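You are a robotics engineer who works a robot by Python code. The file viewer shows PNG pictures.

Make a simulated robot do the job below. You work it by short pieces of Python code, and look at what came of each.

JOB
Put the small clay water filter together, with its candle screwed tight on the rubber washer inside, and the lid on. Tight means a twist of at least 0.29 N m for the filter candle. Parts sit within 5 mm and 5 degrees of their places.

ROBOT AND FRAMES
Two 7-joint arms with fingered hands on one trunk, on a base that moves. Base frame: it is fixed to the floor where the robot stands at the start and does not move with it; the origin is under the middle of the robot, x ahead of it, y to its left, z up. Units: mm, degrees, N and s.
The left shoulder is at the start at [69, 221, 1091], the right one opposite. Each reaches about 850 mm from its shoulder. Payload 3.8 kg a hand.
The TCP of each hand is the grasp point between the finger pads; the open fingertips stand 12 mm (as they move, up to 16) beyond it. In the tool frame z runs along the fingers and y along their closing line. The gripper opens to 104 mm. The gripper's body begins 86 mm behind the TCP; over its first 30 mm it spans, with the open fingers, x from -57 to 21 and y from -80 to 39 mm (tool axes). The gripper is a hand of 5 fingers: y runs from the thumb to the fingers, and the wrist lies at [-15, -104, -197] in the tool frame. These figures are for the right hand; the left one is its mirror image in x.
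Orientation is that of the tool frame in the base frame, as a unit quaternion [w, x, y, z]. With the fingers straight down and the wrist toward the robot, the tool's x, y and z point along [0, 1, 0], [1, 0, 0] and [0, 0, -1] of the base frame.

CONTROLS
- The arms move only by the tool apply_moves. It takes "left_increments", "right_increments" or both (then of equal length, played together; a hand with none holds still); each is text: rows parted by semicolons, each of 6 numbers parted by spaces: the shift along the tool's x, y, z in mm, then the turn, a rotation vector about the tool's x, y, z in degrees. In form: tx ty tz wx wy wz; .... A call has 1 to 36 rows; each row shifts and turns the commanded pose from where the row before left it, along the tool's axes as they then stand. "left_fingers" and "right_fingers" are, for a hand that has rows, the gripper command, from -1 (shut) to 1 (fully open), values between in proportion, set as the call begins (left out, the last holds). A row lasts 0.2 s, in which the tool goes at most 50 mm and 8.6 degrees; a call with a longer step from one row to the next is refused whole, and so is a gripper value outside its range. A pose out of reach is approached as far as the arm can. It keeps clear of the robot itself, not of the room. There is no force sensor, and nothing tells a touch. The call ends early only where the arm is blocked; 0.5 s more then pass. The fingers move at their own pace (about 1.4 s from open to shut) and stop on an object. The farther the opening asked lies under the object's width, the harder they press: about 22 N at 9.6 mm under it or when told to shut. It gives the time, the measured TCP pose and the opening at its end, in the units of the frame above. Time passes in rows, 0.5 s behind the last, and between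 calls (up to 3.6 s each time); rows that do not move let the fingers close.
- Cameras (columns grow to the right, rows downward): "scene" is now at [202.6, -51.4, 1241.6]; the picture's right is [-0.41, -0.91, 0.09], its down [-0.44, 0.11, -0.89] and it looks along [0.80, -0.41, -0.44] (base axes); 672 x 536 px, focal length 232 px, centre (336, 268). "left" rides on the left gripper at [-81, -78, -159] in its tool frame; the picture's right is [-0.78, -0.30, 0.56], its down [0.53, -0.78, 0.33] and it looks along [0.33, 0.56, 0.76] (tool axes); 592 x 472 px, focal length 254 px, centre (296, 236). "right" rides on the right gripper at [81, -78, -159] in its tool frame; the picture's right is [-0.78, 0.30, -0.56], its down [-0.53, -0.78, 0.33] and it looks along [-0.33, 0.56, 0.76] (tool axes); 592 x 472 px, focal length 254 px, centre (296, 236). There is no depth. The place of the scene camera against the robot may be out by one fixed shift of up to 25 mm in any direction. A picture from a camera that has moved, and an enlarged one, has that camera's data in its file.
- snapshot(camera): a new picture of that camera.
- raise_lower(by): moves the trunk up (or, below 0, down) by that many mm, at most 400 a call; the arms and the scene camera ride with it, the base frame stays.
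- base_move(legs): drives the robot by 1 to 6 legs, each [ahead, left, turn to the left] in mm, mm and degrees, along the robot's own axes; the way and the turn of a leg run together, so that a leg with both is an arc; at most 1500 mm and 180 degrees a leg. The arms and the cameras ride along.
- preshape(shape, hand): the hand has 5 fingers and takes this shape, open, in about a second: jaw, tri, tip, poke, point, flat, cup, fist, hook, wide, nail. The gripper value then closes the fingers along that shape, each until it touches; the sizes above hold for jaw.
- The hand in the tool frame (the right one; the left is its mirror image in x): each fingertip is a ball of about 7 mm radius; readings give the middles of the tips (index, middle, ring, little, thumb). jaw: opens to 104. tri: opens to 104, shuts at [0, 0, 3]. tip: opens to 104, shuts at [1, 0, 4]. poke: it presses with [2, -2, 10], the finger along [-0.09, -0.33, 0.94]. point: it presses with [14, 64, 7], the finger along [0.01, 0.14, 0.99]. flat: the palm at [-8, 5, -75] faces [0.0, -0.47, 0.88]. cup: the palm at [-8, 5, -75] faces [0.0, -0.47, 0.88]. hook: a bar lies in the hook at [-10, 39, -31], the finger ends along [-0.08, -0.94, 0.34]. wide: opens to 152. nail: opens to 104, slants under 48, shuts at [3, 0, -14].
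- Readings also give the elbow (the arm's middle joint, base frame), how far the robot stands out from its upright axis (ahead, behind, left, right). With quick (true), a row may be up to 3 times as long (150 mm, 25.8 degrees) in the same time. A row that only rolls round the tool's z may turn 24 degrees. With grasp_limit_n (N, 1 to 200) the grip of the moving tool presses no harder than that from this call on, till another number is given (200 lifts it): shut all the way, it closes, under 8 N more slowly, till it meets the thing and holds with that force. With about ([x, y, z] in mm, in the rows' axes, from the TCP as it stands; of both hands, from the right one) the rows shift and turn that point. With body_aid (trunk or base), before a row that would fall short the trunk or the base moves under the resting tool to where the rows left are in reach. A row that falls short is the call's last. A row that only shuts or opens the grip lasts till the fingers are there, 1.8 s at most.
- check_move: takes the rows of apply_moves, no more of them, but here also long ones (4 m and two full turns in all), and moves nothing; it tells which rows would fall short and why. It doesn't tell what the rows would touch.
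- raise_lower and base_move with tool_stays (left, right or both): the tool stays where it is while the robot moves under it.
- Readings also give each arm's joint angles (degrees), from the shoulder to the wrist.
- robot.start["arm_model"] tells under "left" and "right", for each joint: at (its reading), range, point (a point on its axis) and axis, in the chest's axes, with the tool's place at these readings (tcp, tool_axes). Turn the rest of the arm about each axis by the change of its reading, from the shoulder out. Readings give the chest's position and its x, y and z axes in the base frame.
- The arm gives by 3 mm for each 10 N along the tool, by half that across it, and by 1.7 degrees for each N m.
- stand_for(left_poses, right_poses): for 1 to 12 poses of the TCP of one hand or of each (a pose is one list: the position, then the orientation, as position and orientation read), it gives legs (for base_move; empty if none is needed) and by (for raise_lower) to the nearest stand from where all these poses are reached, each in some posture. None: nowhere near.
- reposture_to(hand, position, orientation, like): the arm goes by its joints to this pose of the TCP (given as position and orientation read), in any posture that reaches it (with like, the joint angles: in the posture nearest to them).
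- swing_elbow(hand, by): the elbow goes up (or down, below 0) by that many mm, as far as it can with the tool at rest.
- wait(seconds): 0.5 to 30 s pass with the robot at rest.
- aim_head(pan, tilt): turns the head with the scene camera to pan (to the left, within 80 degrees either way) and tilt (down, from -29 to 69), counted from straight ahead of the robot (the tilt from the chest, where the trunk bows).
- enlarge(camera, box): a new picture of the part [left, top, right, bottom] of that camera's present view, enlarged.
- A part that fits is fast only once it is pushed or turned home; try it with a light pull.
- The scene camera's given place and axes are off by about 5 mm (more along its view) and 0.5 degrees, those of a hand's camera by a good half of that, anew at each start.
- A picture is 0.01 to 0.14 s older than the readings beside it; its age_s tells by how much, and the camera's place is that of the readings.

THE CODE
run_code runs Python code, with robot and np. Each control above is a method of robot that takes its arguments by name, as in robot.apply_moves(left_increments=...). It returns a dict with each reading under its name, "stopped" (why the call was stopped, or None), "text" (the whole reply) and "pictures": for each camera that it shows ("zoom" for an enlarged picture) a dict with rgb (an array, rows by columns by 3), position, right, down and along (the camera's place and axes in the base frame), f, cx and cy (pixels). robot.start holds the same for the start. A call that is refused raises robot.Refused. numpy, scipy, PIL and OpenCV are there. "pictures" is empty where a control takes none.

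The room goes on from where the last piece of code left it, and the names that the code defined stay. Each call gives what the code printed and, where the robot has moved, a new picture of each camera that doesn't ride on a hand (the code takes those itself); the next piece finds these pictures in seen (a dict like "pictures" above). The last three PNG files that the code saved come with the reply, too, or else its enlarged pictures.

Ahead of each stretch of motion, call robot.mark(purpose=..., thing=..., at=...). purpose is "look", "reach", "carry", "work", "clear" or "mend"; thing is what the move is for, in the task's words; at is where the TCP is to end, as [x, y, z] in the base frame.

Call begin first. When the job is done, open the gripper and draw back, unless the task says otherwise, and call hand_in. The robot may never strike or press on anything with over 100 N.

Request:
begin()

```text
The code runs in /workdir/runs/start0.
clock: 0.0
left_position: [550.3, -30.7, 1117.2]
left_orientation: [0.0, 0.707, 0.707, 0.0]
left_finger_gap: 103.5
left_shape: jaw
left_fingertips: [[-6.0, 57.8, 2.9], [11.7, 59.3, 3.8], [28.4, 60.1, 0.7], [43.4, 56.9, -18.4], [-0.3, -59.4, 1.9]]
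left_joint angles: [99.8, 4.1, -48.0, 84.6, 42.1, -115.2, 53.8]
left_elbow: [362.5, 219.0, 1101.4]
right_position: [343.5, -488.4, 1199.9]
right_orientation: [-0.001, 0.707, 0.707, -0.001]
right_finger_gap: 103.7
right_shape: jaw
right_fingertips: [[6.2, 57.7, 2.9], [-10.9, 58.7, 4.4], [-27.9, 58.9, -0.5], [-43.3, 56.7, -19.4], [-0.1, -59.8, 2.3]]
right_joint angles: [24.1, 87.9, 50.0, 98.7, 92.0, -115.2, 7.8]
right_elbow: [86.4, -513.7, 1104.7]
trunk travel left (down, up): [-175.0, 281.0]
robot x, y, heading: [3.3, 0.1, -0.1]
stands out: [628.0, 316.0, 291.0, 568.0]
chest position: [29.5, -0.0, 1099.2]
chest axes: [[0.9785, 0.0, -0.2062], [0.0, 1.0, 0.0001], [0.2062, -0.0001, 0.9785]]
head pan, tilt: [-25.1, 15.7]
at 0 s; pictures: scene
```

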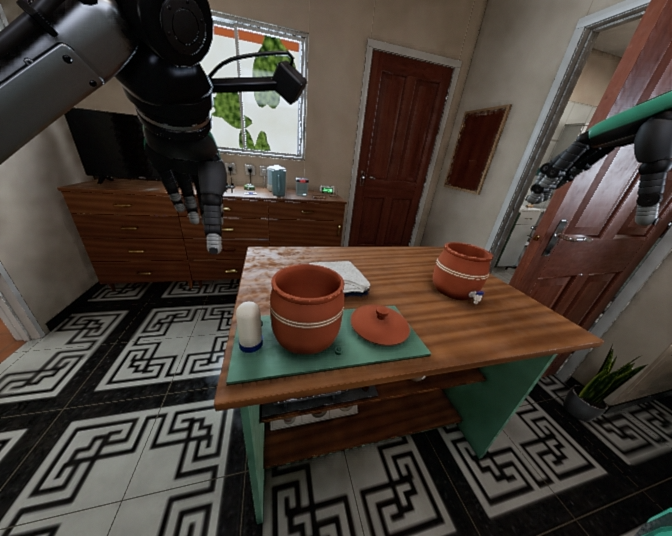

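```python
print(robot.start.keys())
p=robot.start['pictures']['scene']
print({k:v for k,v in p.items() if k!='rgb'})
print(robot.start['arm_model'])
from PIL import Image
def save(p,n): Image.fromarray(p['rgb'].astype(np.uint8)).save(n)
z=robot.enlarge(camera='scene',box=[215,240,445,400]); z1=z['pictures']['zoom']; print({k:v for k,v in z1.items() if k!='rgb'}, z1['rgb'].shape); save(z1,'a.png')
z=robot.enlarge(camera='scene',box=[415,225,515,315]); z2=z['pictures']['zoom']; save(z2,'b.png')
s=robot.snapshot(camera='left'); L0=s['pictures']['left']; save(L0,'c.png'); print({k:v for k,v in L0.items() if k!='rgb'})
```

```text
dict_keys(['stopped', 'text', 'clock', 'left_position', 'left_orientation', 'left_finger_gap', 'left_shape', 'left_fingertips', 'left_joint angles', 'left_elbow', 'right_position', 'right_orientation', 'right_finger_gap', 'right_shape', 'right_fingertips', 'right_joint angles', 'right_elbow', 'trunk travel left (down, up)', 'robot x, y, heading', 'stands out', 'chest position', 'chest axes', 'head pan, tilt', 'pictures', 'arm_model'])
{'position': array([ 202.6,  -51.4, 1241.6]), 'right': array([-0.4148, -0.9057,  0.0873]), 'down': array([-0.4379,  0.1146, -0.8917]), 'along': array([ 0.7976, -0.408 , -0.4442]), 'f': 231.6, 'cx': 336.0, 'cy': 268.0, 'age_s': 0.038}
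{'left': {'at': [99.83, 4.11, -47.96, 84.6, 42.11, -115.17, 53.83], 'range': [[-66.0, 170.0], [-23.0, 147.0], [-147.0, 147.0], [2.0, 144.0], [-164.0, 164.0], [-115.0, 115.0], [-172.0, 172.0]], 'point': [[39.7, 152.2, 0.2], [39.7, 221.2, 0.2], [125.8, 227.5, 15.1], [324.8, 220.3, 69.7], [357.2, 147.8, 144.5], [364.0, -15.2, 296.6], [405.5, -15.2, 260.5]], 'axis': [[0.0, -1.0, 0.0001], [-0.1709, 0.0001, 0.9853], [-0.9828, -0.0717, -0.1705], [0.1742, -0.6681, -0.7234], [-0.0307, 0.7306, -0.6821], [-0.5307, -0.5902, -0.6083], [-0.7535, 0.0, 0.6574]], 'slides': [False, False, False, False, False, False, False], 'tcp': [506.9, -30.2, 125.1], 'tool_axes': [[0.0, 1.0, 0.0], [0.9785, 0.0, 0.2061], [0.2061, 0.0, -0.9785]]}, 'right': {'at': [24.06, 87.92, 49.97, 98.71, 91.98, -115.17, 7.84], 'range': [[-66.0, 170.0], [-23.0, 147.0], [-147.0, 147.0], [2.0, 144.0], [-164.0, 164.0], [-115.0, 115.0], [-172.0, 172.0]], 'point': [[39.7, -151.9, 0.2], [39.7, -221.0, 0.2], [41.0, -308.5, -2.7], [52.1, -513.6, 19.0], [82.1, -529.9, 122.6], [142.2, -502.3, 335.6], [183.6, -502.3, 299.4]], 'axis': [[0.0, -1.0, 0.0001], [-0.913, 0.0, -0.4079], [0.0148, -0.9993, -0.033], [-0.9613, -0.0233, 0.2745], [0.2696, 0.1239, 0.955], [0.0895, -0.9906, 0.1033], [0.7531, -0.0006, -0.6579]], 'slides': [False, False, False, False, False, False, False], 'tcp': [285.0, -487.4, 164.0], 'tool_axes': [[0.0003, 1.0, -0.0005], [0.9786, -0.0002, 0.2056], [0.2056, -0.0005, -0.9786]]}}
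{'position': array([ 202.6,  -51.4, 1241.6]), 'right': array([-0.4148, -0.9057,  0.0873]), 'down': array([-0.4379,  0.1146, -0.8917]), 'along': array([ 0.7976, -0.408 , -0.4442]), 'f': 676.6, 'cx': 353.5, 'cy': 116.1, 'age_s': 0.038} (536, 672, 3)
{'position': array([ 474.1, -111. , 1277.1]), 'right': array([-0.2961, -0.7756, -0.5575]), 'down': array([-0.778 ,  0.5344, -0.3303]), 'along': array([ 0.5541,  0.336 , -0.7616]), 'f': 254.3, 'cx': 296.0, 'cy': 236.0, 'age_s': 0.048}
at 0 s; pictures: a.png, b.png, c.png
```

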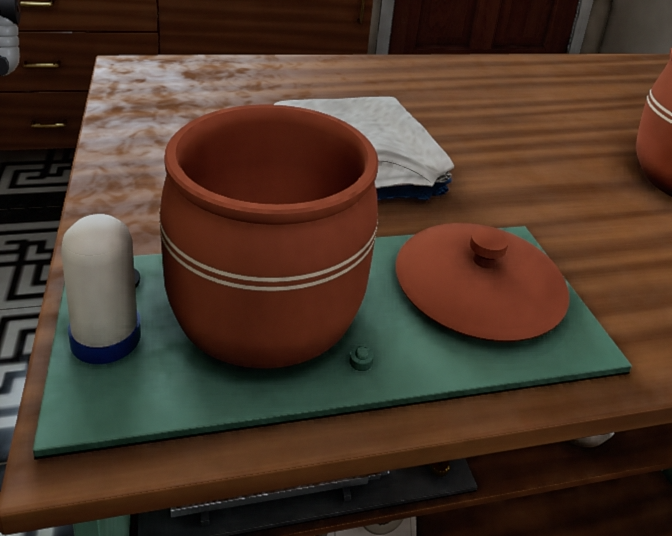

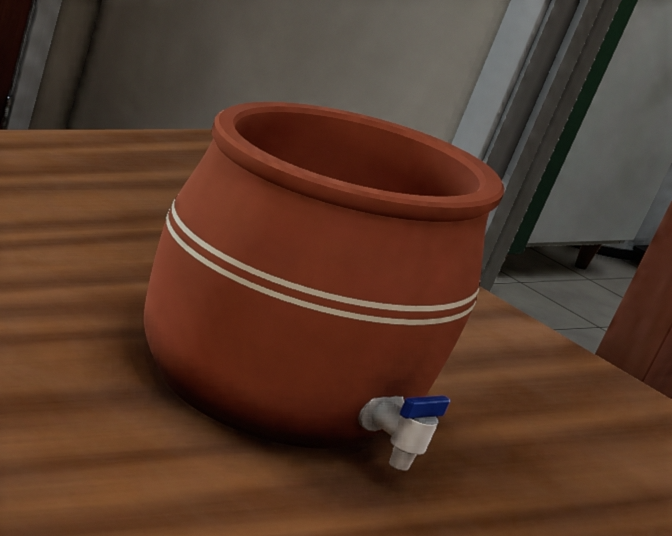

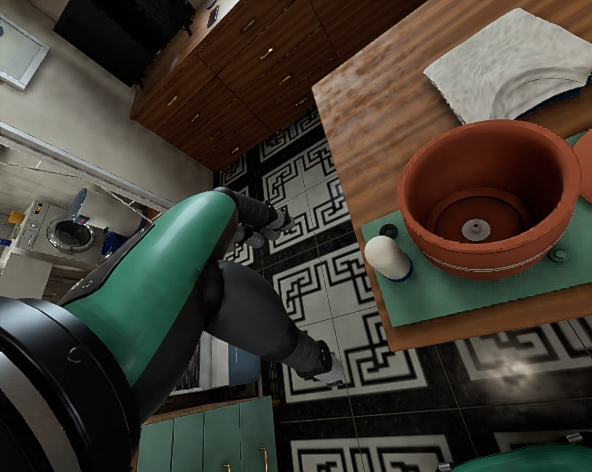

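```python
z=robot.enlarge(camera='left',box=[350,190,450,300]); za=z['pictures']['zoom']; save(za,'a.png'); print({k:v for k,v in za.items() if k!='rgb'}, za['rgb'].shape)
z=robot.enlarge(camera='left',box=[430,175,530,260]); zb=z['pictures']['zoom']; save(zb,'b.png'); print({k:v for k,v in zb.items() if k!='rgb'}, zb['rgb'].shape)
s=robot.snapshot(camera='right'); R0=s['pictures']['right']; save(R0,'c.png'); print({k:v for k,v in R0.items() if k!='rgb'})
```

```text
{'position': array([ 474.1, -111. , 1277.1]), 'right': array([-0.2961, -0.7756, -0.5575]), 'down': array([-0.778 ,  0.5344, -0.3303]), 'along': array([ 0.5541,  0.336 , -0.7616]), 'f': 1091.2, 'cx': -150.3, 'cy': 197.4, 'age_s': 0.048} (472, 592, 3)
{'position': array([ 474.1, -111. , 1277.1]), 'right': array([-0.2961, -0.7756, -0.5575]), 'down': array([-0.778 ,  0.5344, -0.3303]), 'along': array([ 0.5541,  0.336 , -0.7616]), 'f': 1412.1, 'cx': -725.7, 'cy': 338.7, 'age_s': 0.048} (472, 592, 3)
{'position': array([ 265.4, -405.7, 1359.6]), 'right': array([ 0.2964, -0.7766,  0.5559]), 'down': array([-0.7768, -0.5346, -0.3327]), 'along': array([ 0.5555, -0.3332, -0.7617]), 'f': 254.3, 'cx': 296.0, 'cy': 236.0, 'age_s': 0.054}
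at 0 s; pictures: a.png, b.png, c.png
```

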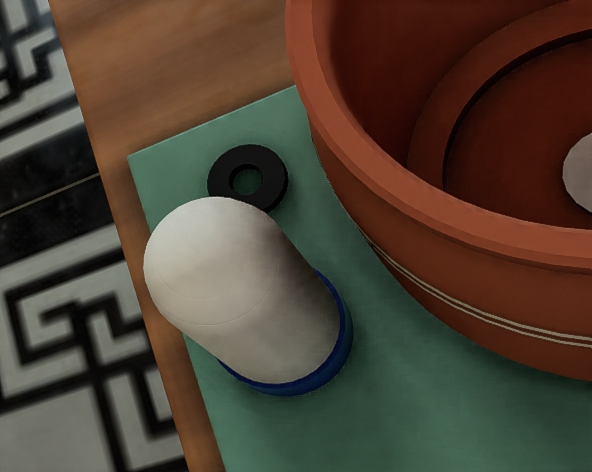

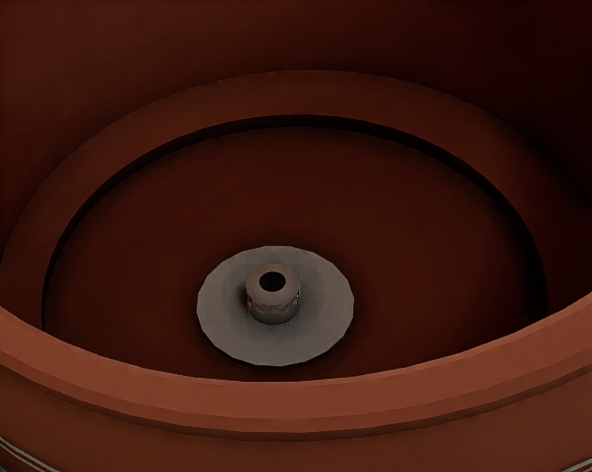

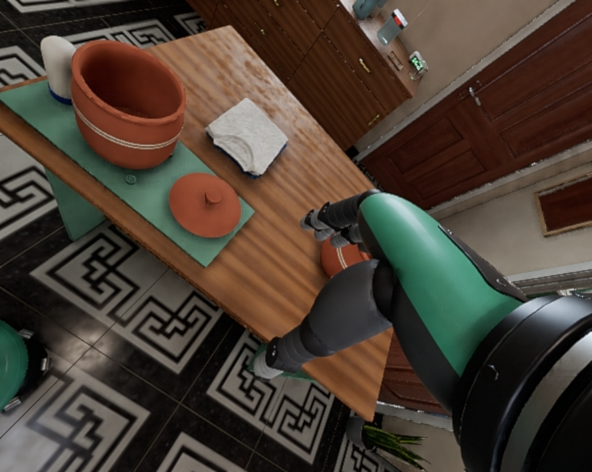

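```python
z=robot.enlarge(camera='right',box=[30,20,200,200]); zc=z['pictures']['zoom']; save(zc,'a.png'); print({k:v for k,v in zc.items() if k!='rgb'})
z=robot.enlarge(camera='right',box=[110,140,260,260]); zd=z['pictures']['zoom']; save(zd,'b.png'); print({k:v for k,v in zd.items() if k!='rgb'})
z=robot.enlarge(camera='left',box=[380,100,592,300]); ze=z['pictures']['zoom']; save(ze,'c.png'); print({k:v for k,v in ze.items() if k!='rgb'})
```

```text
{'position': array([ 265.4, -405.7, 1359.6]), 'right': array([ 0.2964, -0.7766,  0.5559]), 'down': array([-0.7768, -0.5346, -0.3327]), 'along': array([ 0.5555, -0.3332, -0.7617]), 'f': 666.8, 'cx': 770.6, 'cy': 566.4, 'age_s': 0.054}
{'position': array([ 265.4, -405.7, 1359.6]), 'right': array([ 0.2964, -0.7766,  0.5559]), 'down': array([-0.7768, -0.5346, -0.3327]), 'along': array([ 0.5555, -0.3332, -0.7617]), 'f': 1000.2, 'cx': 732.6, 'cy': 377.6, 'age_s': 0.054}
{'position': array([ 474.1, -111. , 1277.1]), 'right': array([-0.2961, -0.7756, -0.5575]), 'down': array([-0.778 ,  0.5344, -0.3303]), 'along': array([ 0.5541,  0.336 , -0.7616]), 'f': 600.1, 'cx': -106.6, 'cy': 321.0, 'age_s': 0.048}
at 0 s; pictures: a.png, b.png, c.png
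```

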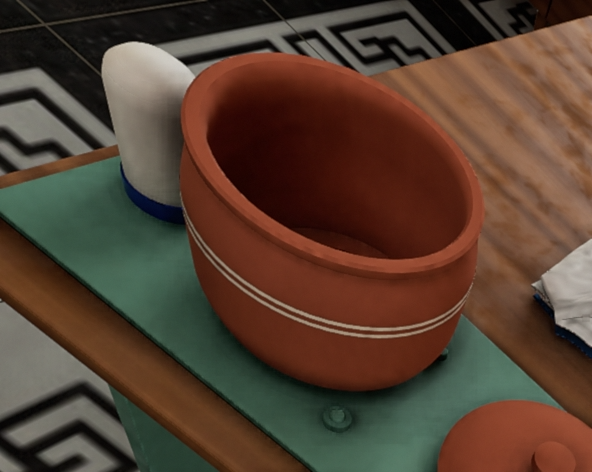

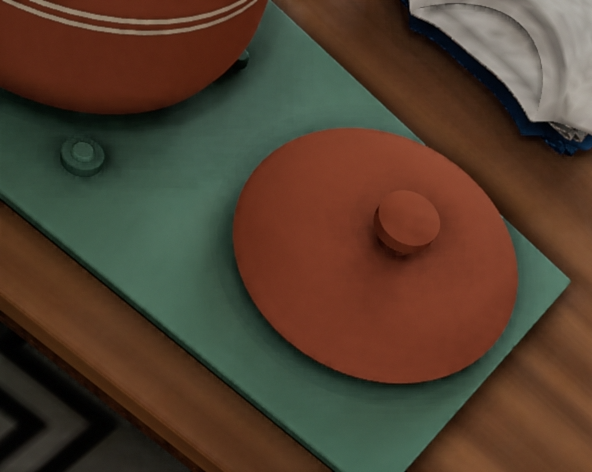

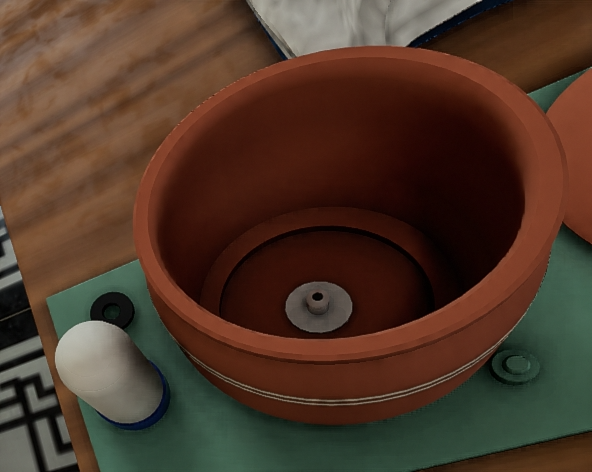

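```python
z=robot.enlarge(camera='right',box=[150,135,195,175]); zf=z['pictures']['zoom']; save(zf,'a.png'); print({k:v for k,v in zf.items() if k!='rgb'})
z=robot.enlarge(camera='left',box=[530,230,592,280]); zg=z['pictures']['zoom']; save(zg,'b.png'); print({k:v for k,v in zg.items() if k!='rgb'})
z=robot.enlarge(camera='left',box=[360,210,420,260]); zh=z['pictures']['zoom']; save(zh,'c.png'); print({k:v for k,v in zh.items() if k!='rgb'})
```

```text
{'position': array([ 265.4, -405.7, 1359.6]), 'right': array([ 0.2964, -0.7766,  0.5559]), 'down': array([-0.7768, -0.5346, -0.3327]), 'along': array([ 0.5555, -0.3332, -0.7617]), 'f': 3000.7, 'cx': 1753.3, 'cy': 1191.8, 'age_s': 0.054}
{'position': array([ 474.1, -111. , 1277.1]), 'right': array([-0.2961, -0.7756, -0.5575]), 'down': array([-0.778 ,  0.5344, -0.3303]), 'along': array([ 0.5541,  0.336 , -0.7616]), 'f': 2400.5, 'cx': -2202.2, 'cy': 56.6, 'age_s': 0.048}
{'position': array([ 474.1, -111. , 1277.1]), 'right': array([-0.2961, -0.7756, -0.5575]), 'down': array([-0.778 ,  0.5344, -0.3303]), 'along': array([ 0.5541,  0.336 , -0.7616]), 'f': 2400.5, 'cx': -591.4, 'cy': 245.4, 'age_s': 0.048}
at 0 s; pictures: a.png, b.png, c.png
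```

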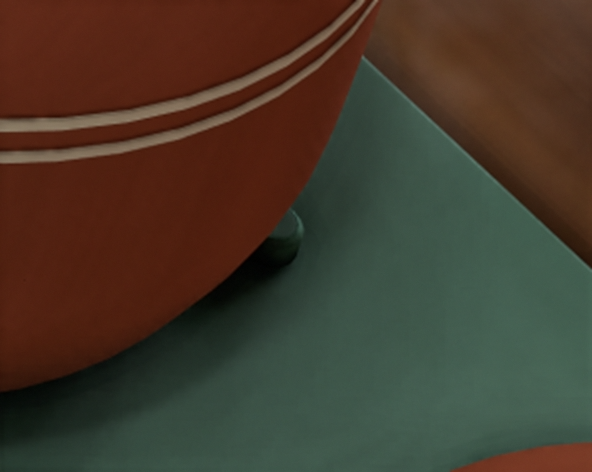

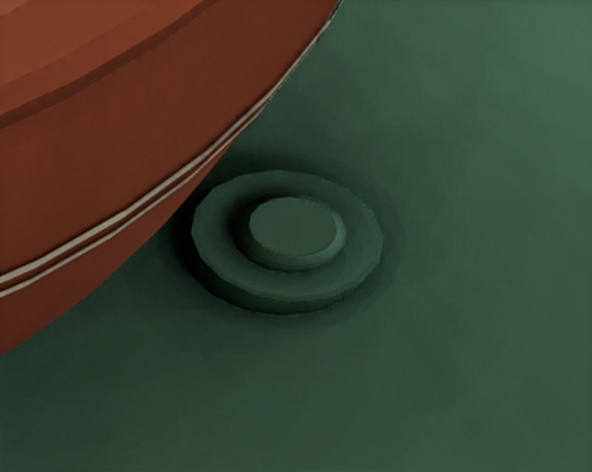

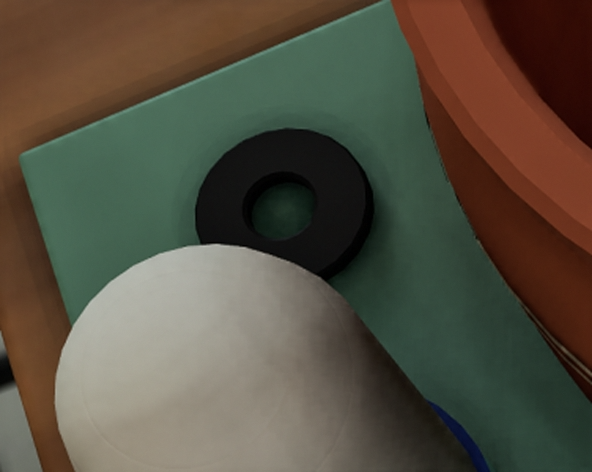

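```python
def ray(p,u,v):
    d=np.array(p['along'])+np.array(p['right'])*(u-p['cx'])/p['f']+np.array(p['down'])*(v-p['cy'])/p['f']
    return np.array(p['position'],float), d/np.linalg.norm(d)
def tri(*obs):
    A=np.zeros((3,3));b=np.zeros(3);rs=[]
    for p,u,v in obs:
        o,d=ray(p,u,v);M=np.eye(3)-np.outer(d,d);A+=M;b+=M@o;rs.append((o,M))
    x=np.linalg.solve(A,b)
    return x.round(1),[round(float(np.linalg.norm(M@(x-o))),1) for o,M in rs]
def onz(p,u,v,z):
    o,d=ray(p,u,v);return o+d*(z-o[2])/d[2]
def proj(p,X):
    X=np.atleast_2d(X)-np.array(p['position'])
    w=X@np.array(p['along'])
    return np.c_[p['cx']+p['f']*(X@np.array(p['right']))/w,p['cy']+p['f']*(X@np.array(p['down']))/w]
S0=robot.start['pictures']['scene']
print('peg',tri((zg,293,226),(zd,83,151)),tri((zg,293,226),(zd,83,151),(z1,362,352)))
print('mat far right',tri((zd,571,281),(z1,526,228)))
print('mat near left',tri((L0,392,326),(z1,35,447)))
print('mat near right',tri((R0,206,265),(z1,630,366)))
print('knob',tri((zd,408,217),(z1,489,238)))
print('table far left',tri((L0,312,86),(z1,96,56),(R0,229,25)),tri((L0,312,86),(R0,229,25)))
```

```text
peg (array([ 539.1, -255.6,  824.4]), [1.8, 1.8]) (array([ 538.8, -254.6,  835.6]), [4.4, 5.4, 6.4])
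mat far right (array([ 652.7, -507. ,  822.3]), [4.5, 4.5])
mat near left (array([540.7, -18.6, 841.7]), [0.5, 0.5])
mat near right (array([ 463.9, -469.2,  822.5]), [3.3, 3.3])
knob (array([ 587.2, -401.3,  879.4]), [5.5, 5.5])
table far left (array([1231.5, -131.7,  821.4]), [2.4, 8.6, 6.3]) (array([1239.9, -132.4,  812. ]), [1.3, 1.3])
at 0 s; pictures: none, as the robot has not moved
```

```python
from PIL import ImageDraw
def zoom(cam,u,v,w=50):
    W,H=(672,536) if cam=='scene' else (592,472)
    h=w*H/W
    l=max(0,min(W-w,u-w/2));t=max(0,min(H-h,v-h/2))
    return robot.enlarge(camera=cam,box=[int(l),int(t),int(l+w),int(t+h)])['pictures']['zoom']
def sheet(ps,name,cols=3,gain=1.0):
    w,h=592,472
    rows=(len(ps)+cols-1)//cols
    im=Image.new('RGB',(672*cols if any(p['rgb'].shape[1]>600 for p in ps) else 592*cols,(536 if any(p['rgb'].shape[1]>600 for p in ps) else 472)*rows))
    cw=im.size[0]//cols; ch=im.size[1]//rows
    for i,p in enumerate(ps):
        a=np.clip(255*(p['rgb']/255.)**(1/gain),0,255).astype(np.uint8)
        im.paste(Image.fromarray(a),((i%cols)*cw,(i//cols)*ch))
    im.save(name)
Zs=[zoom('scene',228,381,60),zoom('scene',430,354,60),zoom('scene',395,318,60),zoom('scene',338,351,60)]
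sheet(Zs,'a.png',2)
Zr=[zoom('right',206,262,60),zoom('right',252,210,60),zoom('right',20,93,60),zoom('right',131,179,60)]
sheet(Zr,'b.png',2)
Zl=[zoom('left',392,336,60),zoom('left',312,86,60),zoom('left',510,20,60),zoom('left',425,72,60)]
sheet(Zl,'c.png',2)
```

```text
at 0 s; pictures: a.png, b.png, c.png
```

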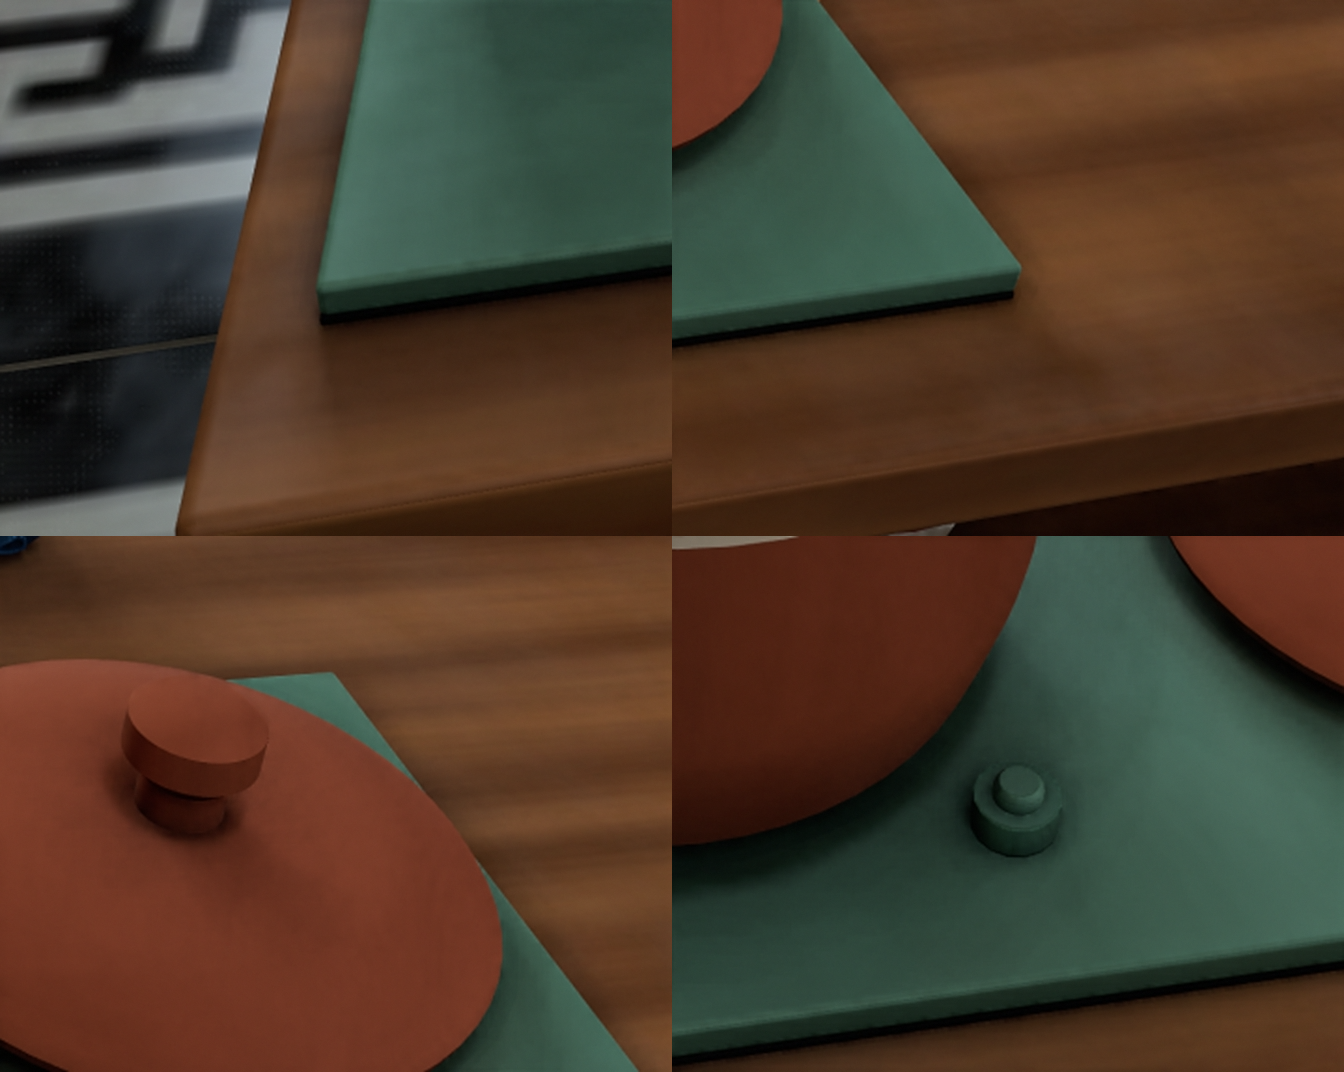

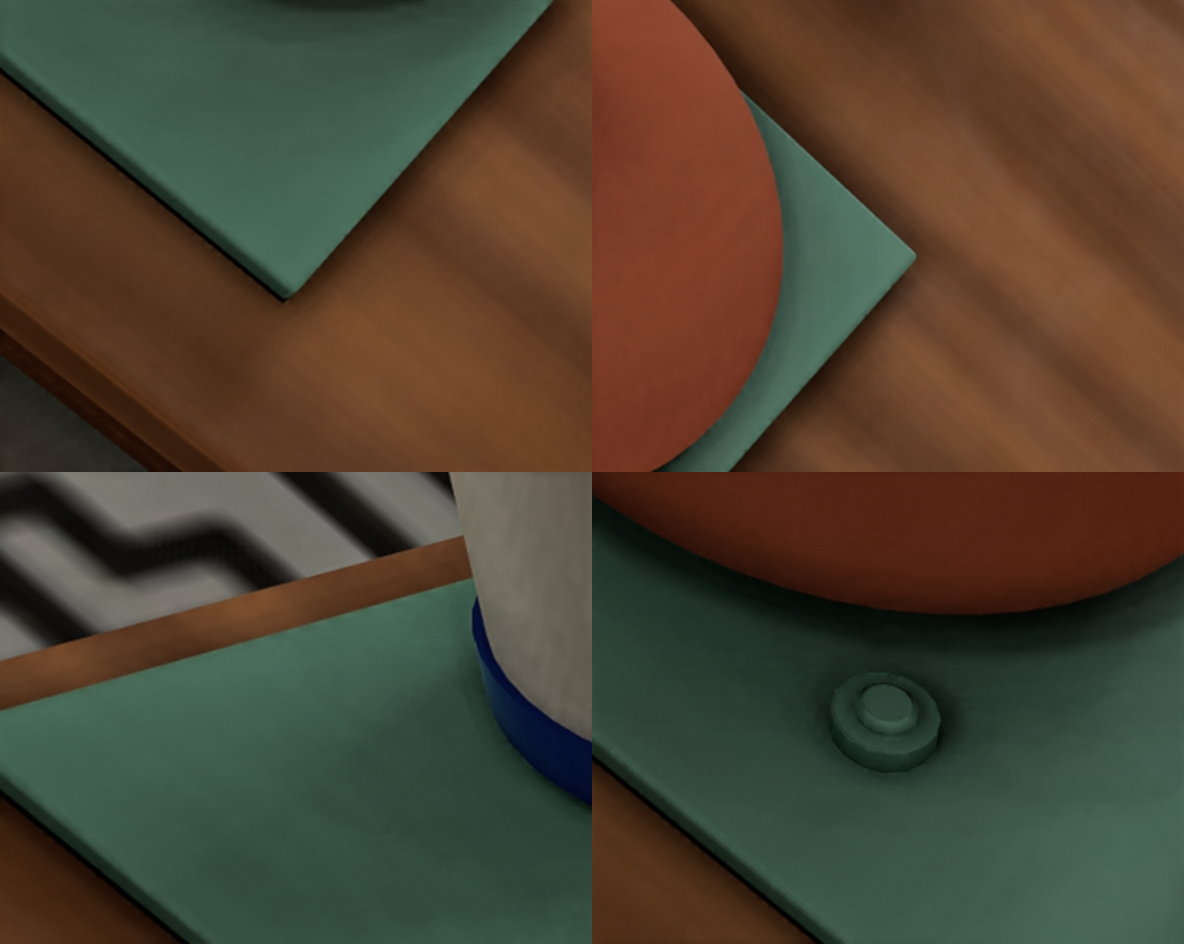

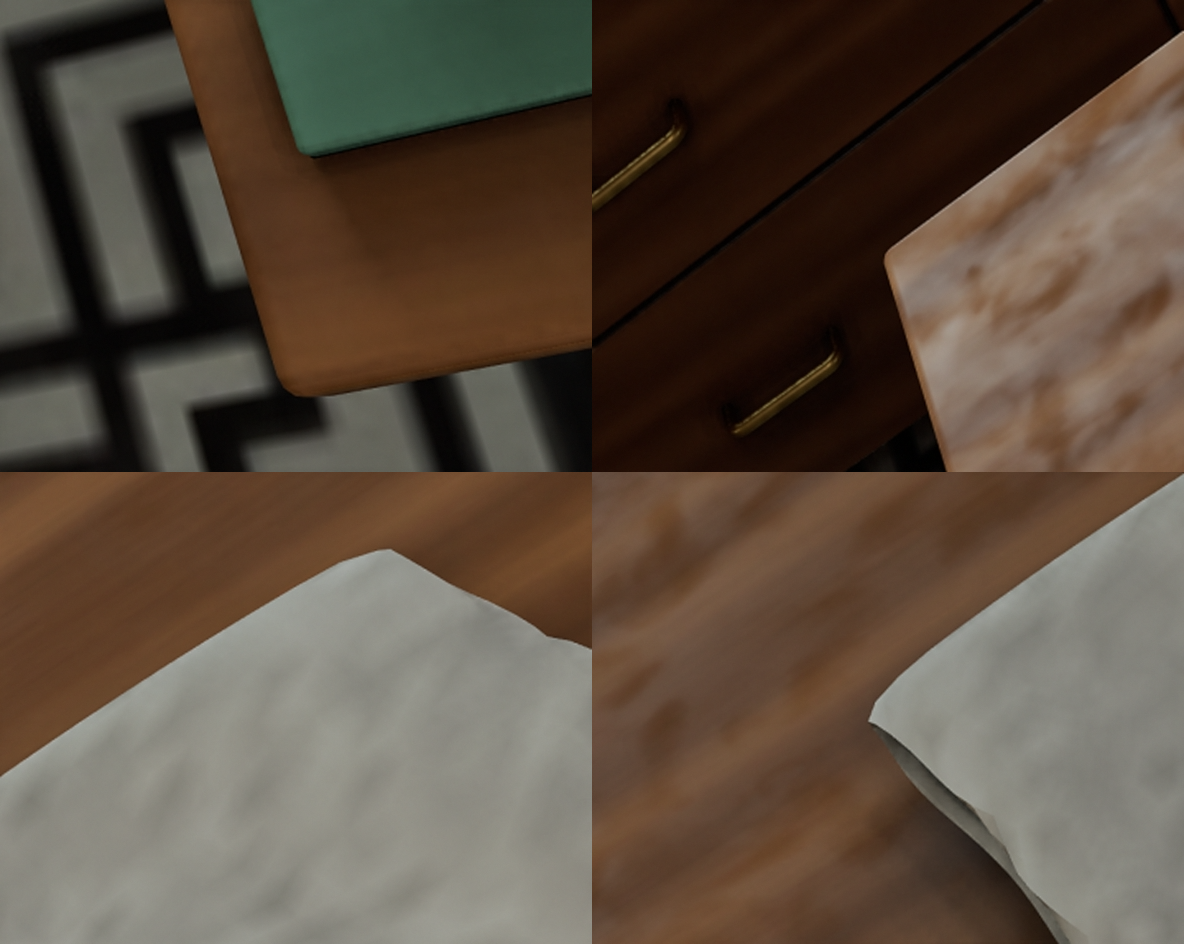

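```python
Zs2=[zoom('scene',248,247,60),zoom('scene',350,262,60),zoom('scene',216,405,60),zoom('scene',312,264,60)]
sheet(Zs2,'a.png',2)
Zr2=[zoom('right',229,25,60),zoom('right',288,140,60),zoom('right',248,99,60),zoom('right',212,196,60)]
sheet(Zr2,'b.png',2)
Zs3=[zoom('scene',250,325,70),zoom('scene',258,325,30),zoom('scene',308,300,100),zoom('scene',382,325,80)]
sheet(Zs3,'c.png',2)
```

```text
at 0 s; pictures: a.png, b.png, c.png
```

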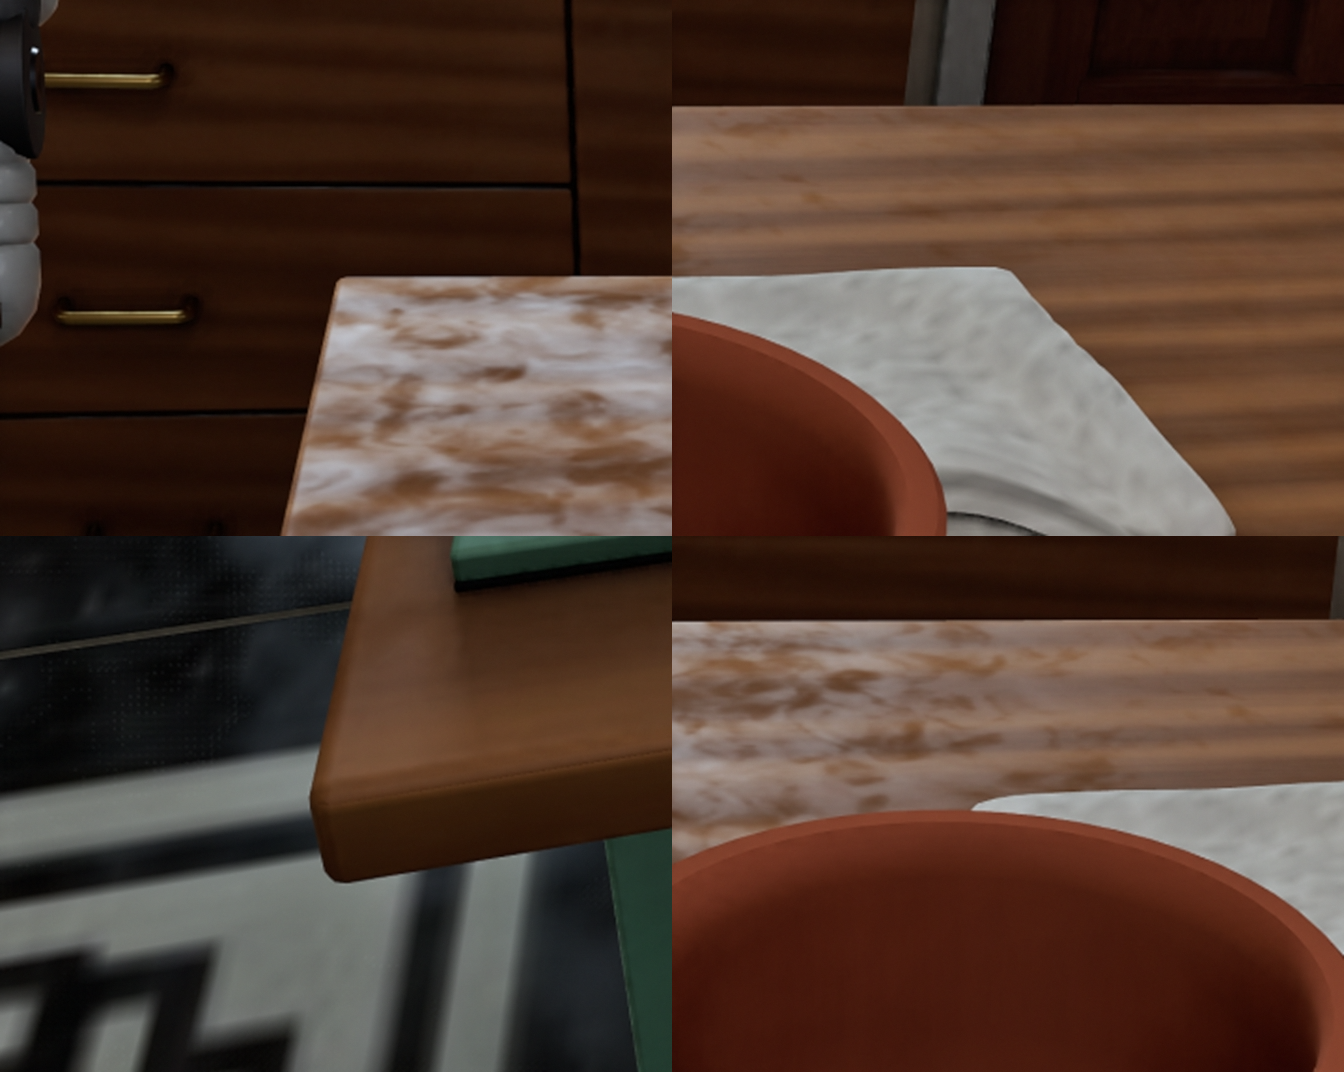

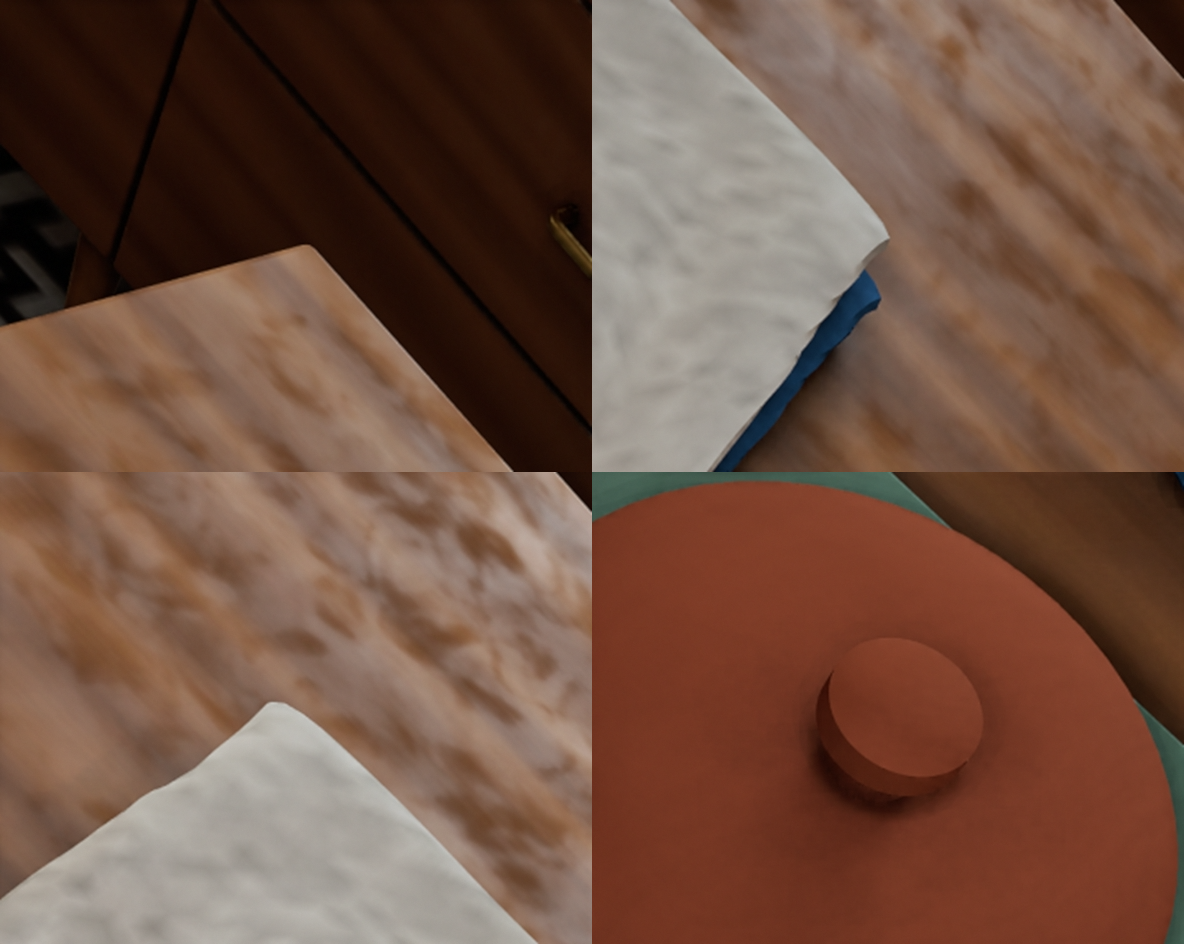

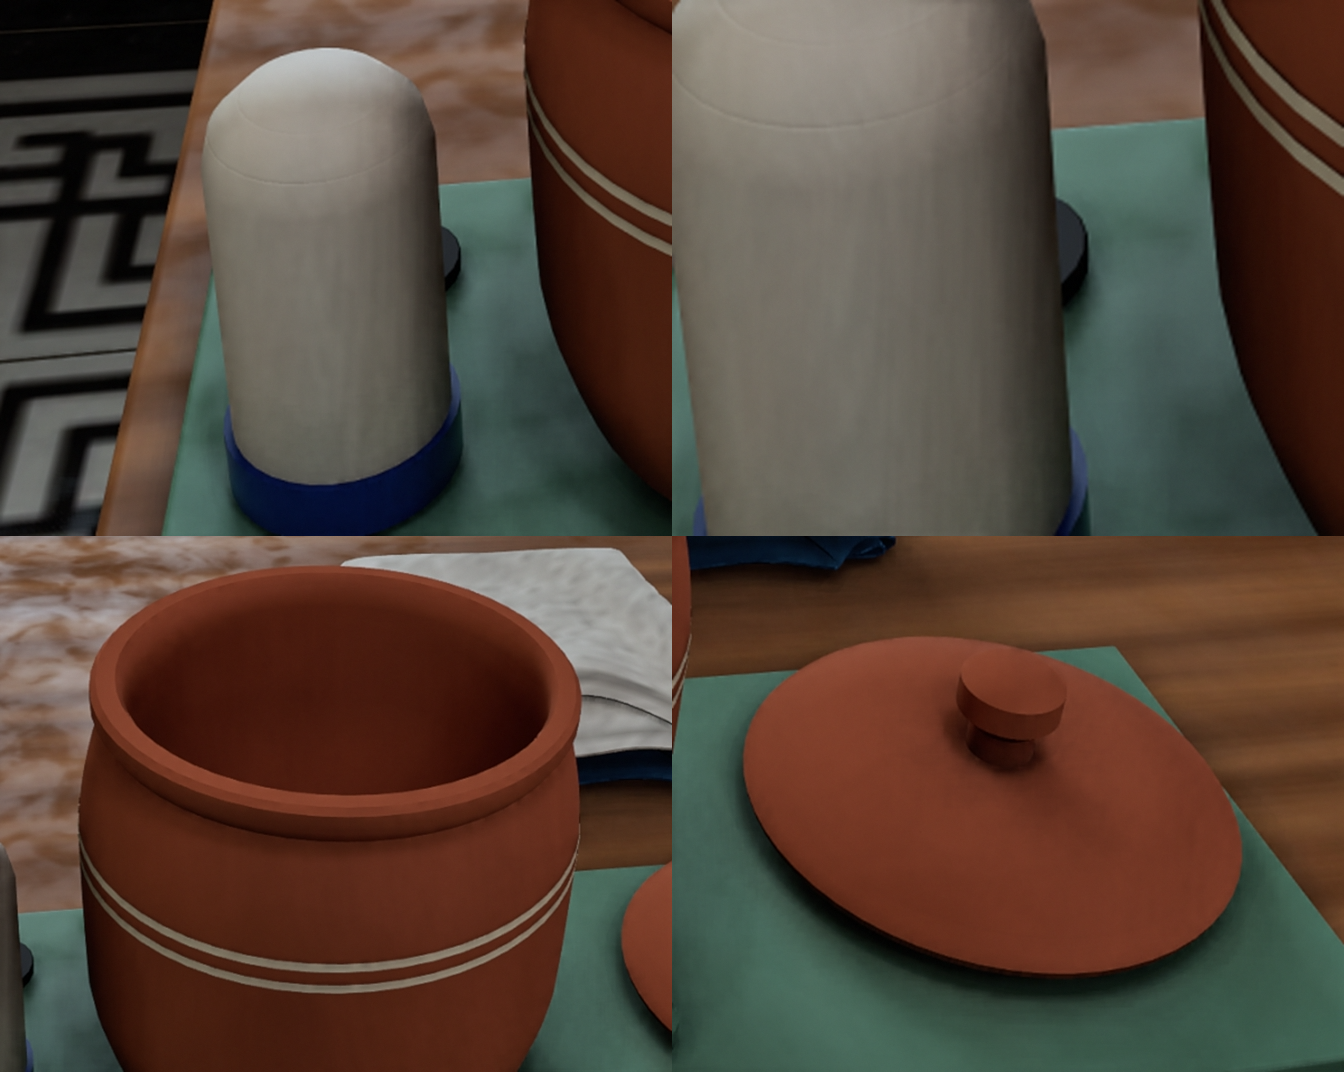

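```python
from scipy.optimize import least_squares
from scipy.spatial.transform import Rotation as Rot
obs={
'peg':[('S',Zs[3],1019-672,781-536),('R',Zr[3],886-592,703-472),('L',zg,293,226)],
'mNL':[('S',Zs[0],321,289),('L',Zl[0],302,152)],
'mNR':[('S',Zs[1],1019-672,266),('R',Zr[0],290,292)],
'mFR':[('S',Zs[2],332,673-536),('R',Zr[1],916-592,256)],
'knob':[('S',Zs[2],197,721-536),('R',Zr2[3],906-592,707-472)],
'tFL':[('S',Zs2[0],338,277),('R',Zr2[0],309,245),('L',Zl[1],886-592,254)],
'cloth':[('S',Zs2[1],1011-672,270),('R',Zr2[1],889-592,239),('L',Zl[2],390,549-472)],
'hand1':[('S',Zs2[0],186,317),('L',Zl[1],836-592,360)],
'hand2':[('S',Zs2[0],62,318),('L',Zl[1],737-592,431)],
'tNL':[('S',Zs2[2],314,798-536),('L',Zl[0],289,393)],
}
names=list(obs)
def corr(p,c):
    q=dict(p);R=Rot.from_rotvec(np.radians(c[3:6])).as_matrix()
    q['position']=np.array(p['position'])+c[:3]
    for k in('right','down','along'):q[k]=R@np.array(p[k])
    return q
X0=np.array([tri(*[o[1:] for o in obs[n]])[0] for n in names])
sig={'S':[14,14,14,.4,.4,.4],'L':[2.5]*3+[.25]*3,'R':[2.5]*3+[.25]*3}
def res(x):
    C={'S':x[0:6],'L':x[6:12],'R':x[12:18]};X=x[18:].reshape(-1,3);r=[]
    for n,P in zip(names,X):
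        for c,p,u,v in obs[n]:
            r+=list((proj(corr(p,C[c]),P)[0]-[u,v])/p['f']/ (0.0012 if n not in('cloth','tNL','tFL') else 0.002))
    for c in C:r+=list(C[c]/sig[c])
    zs=[X[names.index(n)][2] for n in('mNL','mNR','mFR')]
    r+=[(zs[0]-zs[1])/.5,(zs[2]-zs[1])/.5,(X[names.index('tFL')][2]-X[names.index('tNL')][2])/1.5]
    return np.array(r)
sol=least_squares(res,np.r_[np.zeros(18),X0.ravel()])
CC={'S':sol.x[0:6],'L':sol.x[6:12],'R':sol.x[12:18]}
for c in CC:print(c,CC[c].round(2))
for n,P in zip(names,sol.x[18:].reshape(-1,3)):print(n,P.round(1))
print(res(sol.x).round(1))
```

```text
S [ 3.41 23.14 -6.84 -1.26  1.06 -1.05]
L [ 0.02 -1.22 -0.62  0.39 -0.72  0.54]
R [-0.12  0.48  0.83  0.11 -0.08 -0.07]
peg [ 545.3 -252.9  820.1]
mNL [548.8  -9.2 811.1]
mNR [ 461.  -471.3  811.1]
mFR [ 655.7 -509.6  811.2]
knob [ 592.6 -402.9  864.1]
tFL [1268.2 -128.   800. ]
cloth [ 948.1 -492.7  831.2]
hand1 [1371.9  -86.1  728.7]
hand2 [1405.1  -38.6  715.9]
tNL [517.7  13.7 801.2]
[ 1.3 -0.  -0.1 -0.1 -0.5  0.1 -0.7 -0.2  0.7 -0.1  0.4  0.1 -0.  -0.4
 -0.7 -0.3 -0.   0.8  0.1  0.2  0.1 -0.2 -5.4 -4.7 -0.2 -0.2  5.5  0.
 -4.4  0.   0.6  0.2  1.4 -0.1  1.8  0.8 -1.6  0.3  3.8  1.9 -3.8  0.6
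  0.1  0.7 -0.1 -0.6  0.2  1.7 -0.5 -3.1  2.6 -2.6  0.  -0.5 -0.2  1.6
 -2.9  2.2 -0.   0.2  0.3  0.4 -0.3 -0.3 -0.   0.1 -0.8]
at 0 s; pictures: none, as the robot has not moved
```

```python
obs.pop('hand1');obs.pop('hand2');names=list(obs)
X0=np.array([tri(*[o[1:] for o in obs[n]])[0] for n in names])
sol=least_squares(res,np.r_[np.zeros(18),X0.ravel()])
CC={'S':sol.x[0:6],'L':sol.x[6:12],'R':sol.x[12:18]}
for c in CC:print(c,CC[c].round(2))
for n,P in zip(names,sol.x[18:].reshape(-1,3)):print(n,P.round(1))
print(res(sol.x).round(1))
```

```text
S [-7.42  3.8  -3.28 -0.09  0.4  -0.12]
L [ 0.86 -0.74  0.44 -0.1  -0.11  0.05]
R [-0.62  0.62 -0.34  0.09 -0.02  0.05]
peg [ 539.1 -255.1  828. ]
mNL [544.8 -14.4 816. ]
mNR [ 457.7 -470.3  816. ]
mFR [ 651.  -507.2  816. ]
knob [ 585.8 -402.4  871. ]
tFL [1251.3 -130.9  806.8]
cloth [ 927.7 -487.8  844.3]
tNL [513.6   8.5 806.8]
[ 0.1 -0.  -0.1  0.  -0.  -0.  -0.2  0.   0.2 -0.1  0.1  0.1  0.  -0.1
  0.1 -0.2 -0.1  0.  -0.1 -0.2 -0.1  0.2  0.3  0.2  0.2 -0.2 -0.2  0.2
 -0.2  0.3 -0.  -0.1  0.1 -0.1  0.2  0.  -0.2  0.1 -0.5  0.3 -0.2 -0.2
  1.  -0.3  0.3 -0.3  0.2 -0.4 -0.4  0.2 -0.2  0.2 -0.1  0.4 -0.1  0.2
  0.  -0.1  0. ]
at 0 s; pictures: none, as the robot has not moved
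```

```python
def cS(p):return corr(p,CC['S'])
def cL(p):return corr(p,CC['L'])
def cR(p):return corr(p,CC['R'])
def fitc(views,z=None,r=None,x0=(600,-200,900,50)):
    def f(x):
        zz=x[2] if z is None else z; rr=x[3] if r is None else r
        out=[]
        for p,pts in views:
            for u,v in pts:
                P=onz(p,u,v,zz); out.append(np.hypot(P[0]-x[0],P[1]-x[1])-rr)
        out+= [1e-4*(x[2]-x0[2]),1e-4*(x[3]-x0[3])]
        return np.array(out)
    s=least_squares(f,x0);x=s.x.copy()
    if z is not None:x[2]=z
    if r is not None:x[3]=r
    return x.round(1),np.abs(s.fun).max().round(2)
def circ(c,n=90):
    t=np.linspace(0,2*np.pi,n);return np.c_[c[0]+c[3]*np.cos(t),c[1]+c[3]*np.sin(t),np.full(n,c[2])]
def overlay(p,cs,pts=(),gain=1.3):
    a=np.clip(255*(p['rgb']/255.)**(1/gain),0,255).astype(np.uint8)
    im=Image.fromarray(a);d=ImageDraw.Draw(im)
    for c in cs:
        for u,v in proj(p,circ(c)):d.ellipse([u-.8,v-.8,u+.8,v+.8],fill=(0,255,255))
    for P in pts:
        u,v=proj(p,P)[0];d.line([u-5,v,u+5,v],fill=(255,255,0));d.line([u,v-5,u,v+5],fill=(255,255,0))
    q=dict(p);q['rgb']=np.array(im);return q
off=lambda pts,du,dv:[(u-du,v-dv) for u,v in pts]
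rim=fitc([(cS(Zs3[2]),off([(330,794),(200,767),(130,718),(450,780),(530,738),(116,680),(553,700),(330,573)],0,536)),
 (cL(ze),[(152,230),(300,337),(430,310),(520,220),(380,57),(230,110)]),
 (cR(zc),[(207,115),(380,260),(470,210),(290,62)])],x0=(620,-180,970,75));print('rim inner',rim)
lid=fitc([(cS(Zs3[3]),off([(743,765),(790,862),(900,935),(1060,973),(1200,930),(1243,850)],672,536)),(cR(zd),[(233,230),(270,318),(400,383),(490,350),(518,265)])],x0=(586,-402,825,80));print('lid',lid)
knob=fitc([(cS(Zs[2]),off([(124,715),(150,748),(215,763),(268,733)],0,536)),(cR(Zr2[3]),off([(829,690),(860,753),(925,777),(983,718),(890,638)],592,472))],x0=(586,-402,871,15));print('knob',knob)
for zz in (820,825,830):
    print('washer',fitc([(cL(zh),[(195,208),(230,148),(290,128),(345,152),(366,205),(340,260)])],z=zz),fitc([(cL(zh),[(243,210),(285,171),(316,203),(278,241)])],z=zz))
    print('plate',fitc([(cL(zb),[(197,305),(275,246),(354,305),(280,366),(220,347),(335,345)])],z=zz))
    print('candle blue top',fitc([(cS(Zs3[0]),[(225,425),(250,470),(320,486),(400,468),(460,405)])],z=zz+8))
print('washer right edge scene',onz(cS(Zs3[1]),1087-672,240,822))
```

```text
rim inner (array([ 618. , -201.5,  977.8,   70.8]), np.float64(5.85))
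lid (array([ 586.5, -402.7,  828. ,   81.3]), np.float64(1.24))
knob (array([ 586.7, -402.5,  870.3,   17. ]), np.float64(0.77))
washer (array([ 3865.8, -5114.4,   820. ,  5935.4]), np.float64(12.21)) (array([-190.2, -540.3,  820. ,  993.1]), np.float64(6.02))
plate (array([ 620.7, -202.5,  820. ,   18. ]), np.float64(0.31))
candle blue top (array([-7961.2,  1782.4,   828. ,  8780.1]), np.float64(11.48))
washer (array([ 3828.2, -5058.7,   825. ,  5869.3]), np.float64(12.08)) (array([-172.3, -530.3,  825. ,  970.3]), np.float64(5.95))
plate (array([ 619.1, -201.5,  825. ,   17.9]), np.float64(0.3))
candle blue top (array([631.8, -71.1, 833. ,  27.1]), np.float64(0.33))
washer (array([ 3791.7, -5005. ,   830. ,  5805.6]), np.float64(11.94)) (array([-169.4, -527.9,  830. ,  964.4]), np.float64(5.89))
plate (array([ 617.5, -200.5,  830. ,   17.7]), np.float64(0.3))
candle blue top (array([626.4, -70.8, 838. ,  26.8]), np.float64(0.33))
washer right edge scene [ 691.27476015 -106.87339498  822.        ]
at 0 s; pictures: none, as the robot has not moved
```

```python
for zz in (820,825,830):
    print('washer',fitc([(cL(zh),[(195,208),(230,148),(290,128),(345,152),(366,205),(340,260)])],z=zz,x0=(690,-90,820,15)),fitc([(cL(zh),[(243,210),(285,171),(316,203),(278,241)])],z=zz,x0=(690,-90,820,6)))
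cb=fitc([(cS(Zs3[0]),[(225,425),(250,470),(320,486),(400,468),(460,405)]),(cL(za),[(222,362),(270,388),(320,375),(345,325),(335,285)]),(cR(Zr[2]),off([(478,640),(497,695),(540,745)],0,472))],x0=(630,-70,833,27));print('candle blue top',cb)
sheet([overlay(cS(Zs3[2]),[rim[0]]),overlay(cL(ze),[rim[0],cb[0]]),overlay(cR(zc),[rim[0],cb[0]]),overlay(cS(Zs3[0]),[cb[0]])],'a.png',2)
```

```text
washer (array([695.2, -90.1, 820. ,  16.8]), np.float64(0.29)) (array([695.4, -90.4, 820. ,   7.3]), np.float64(0.19))
washer (array([692.8, -90.4, 825. ,  16.6]), np.float64(0.28)) (array([693. , -90.7, 825. ,   7.2]), np.float64(0.18))
washer (array([690.4, -90.6, 830. ,  16.4]), np.float64(0.28)) (array([690.6, -90.9, 830. ,   7.1]), np.float64(0.18))
candle blue top (array([627.2, -71.2, 835.5,  26.4]), np.float64(3.81))
at 0 s; pictures: a.png
```

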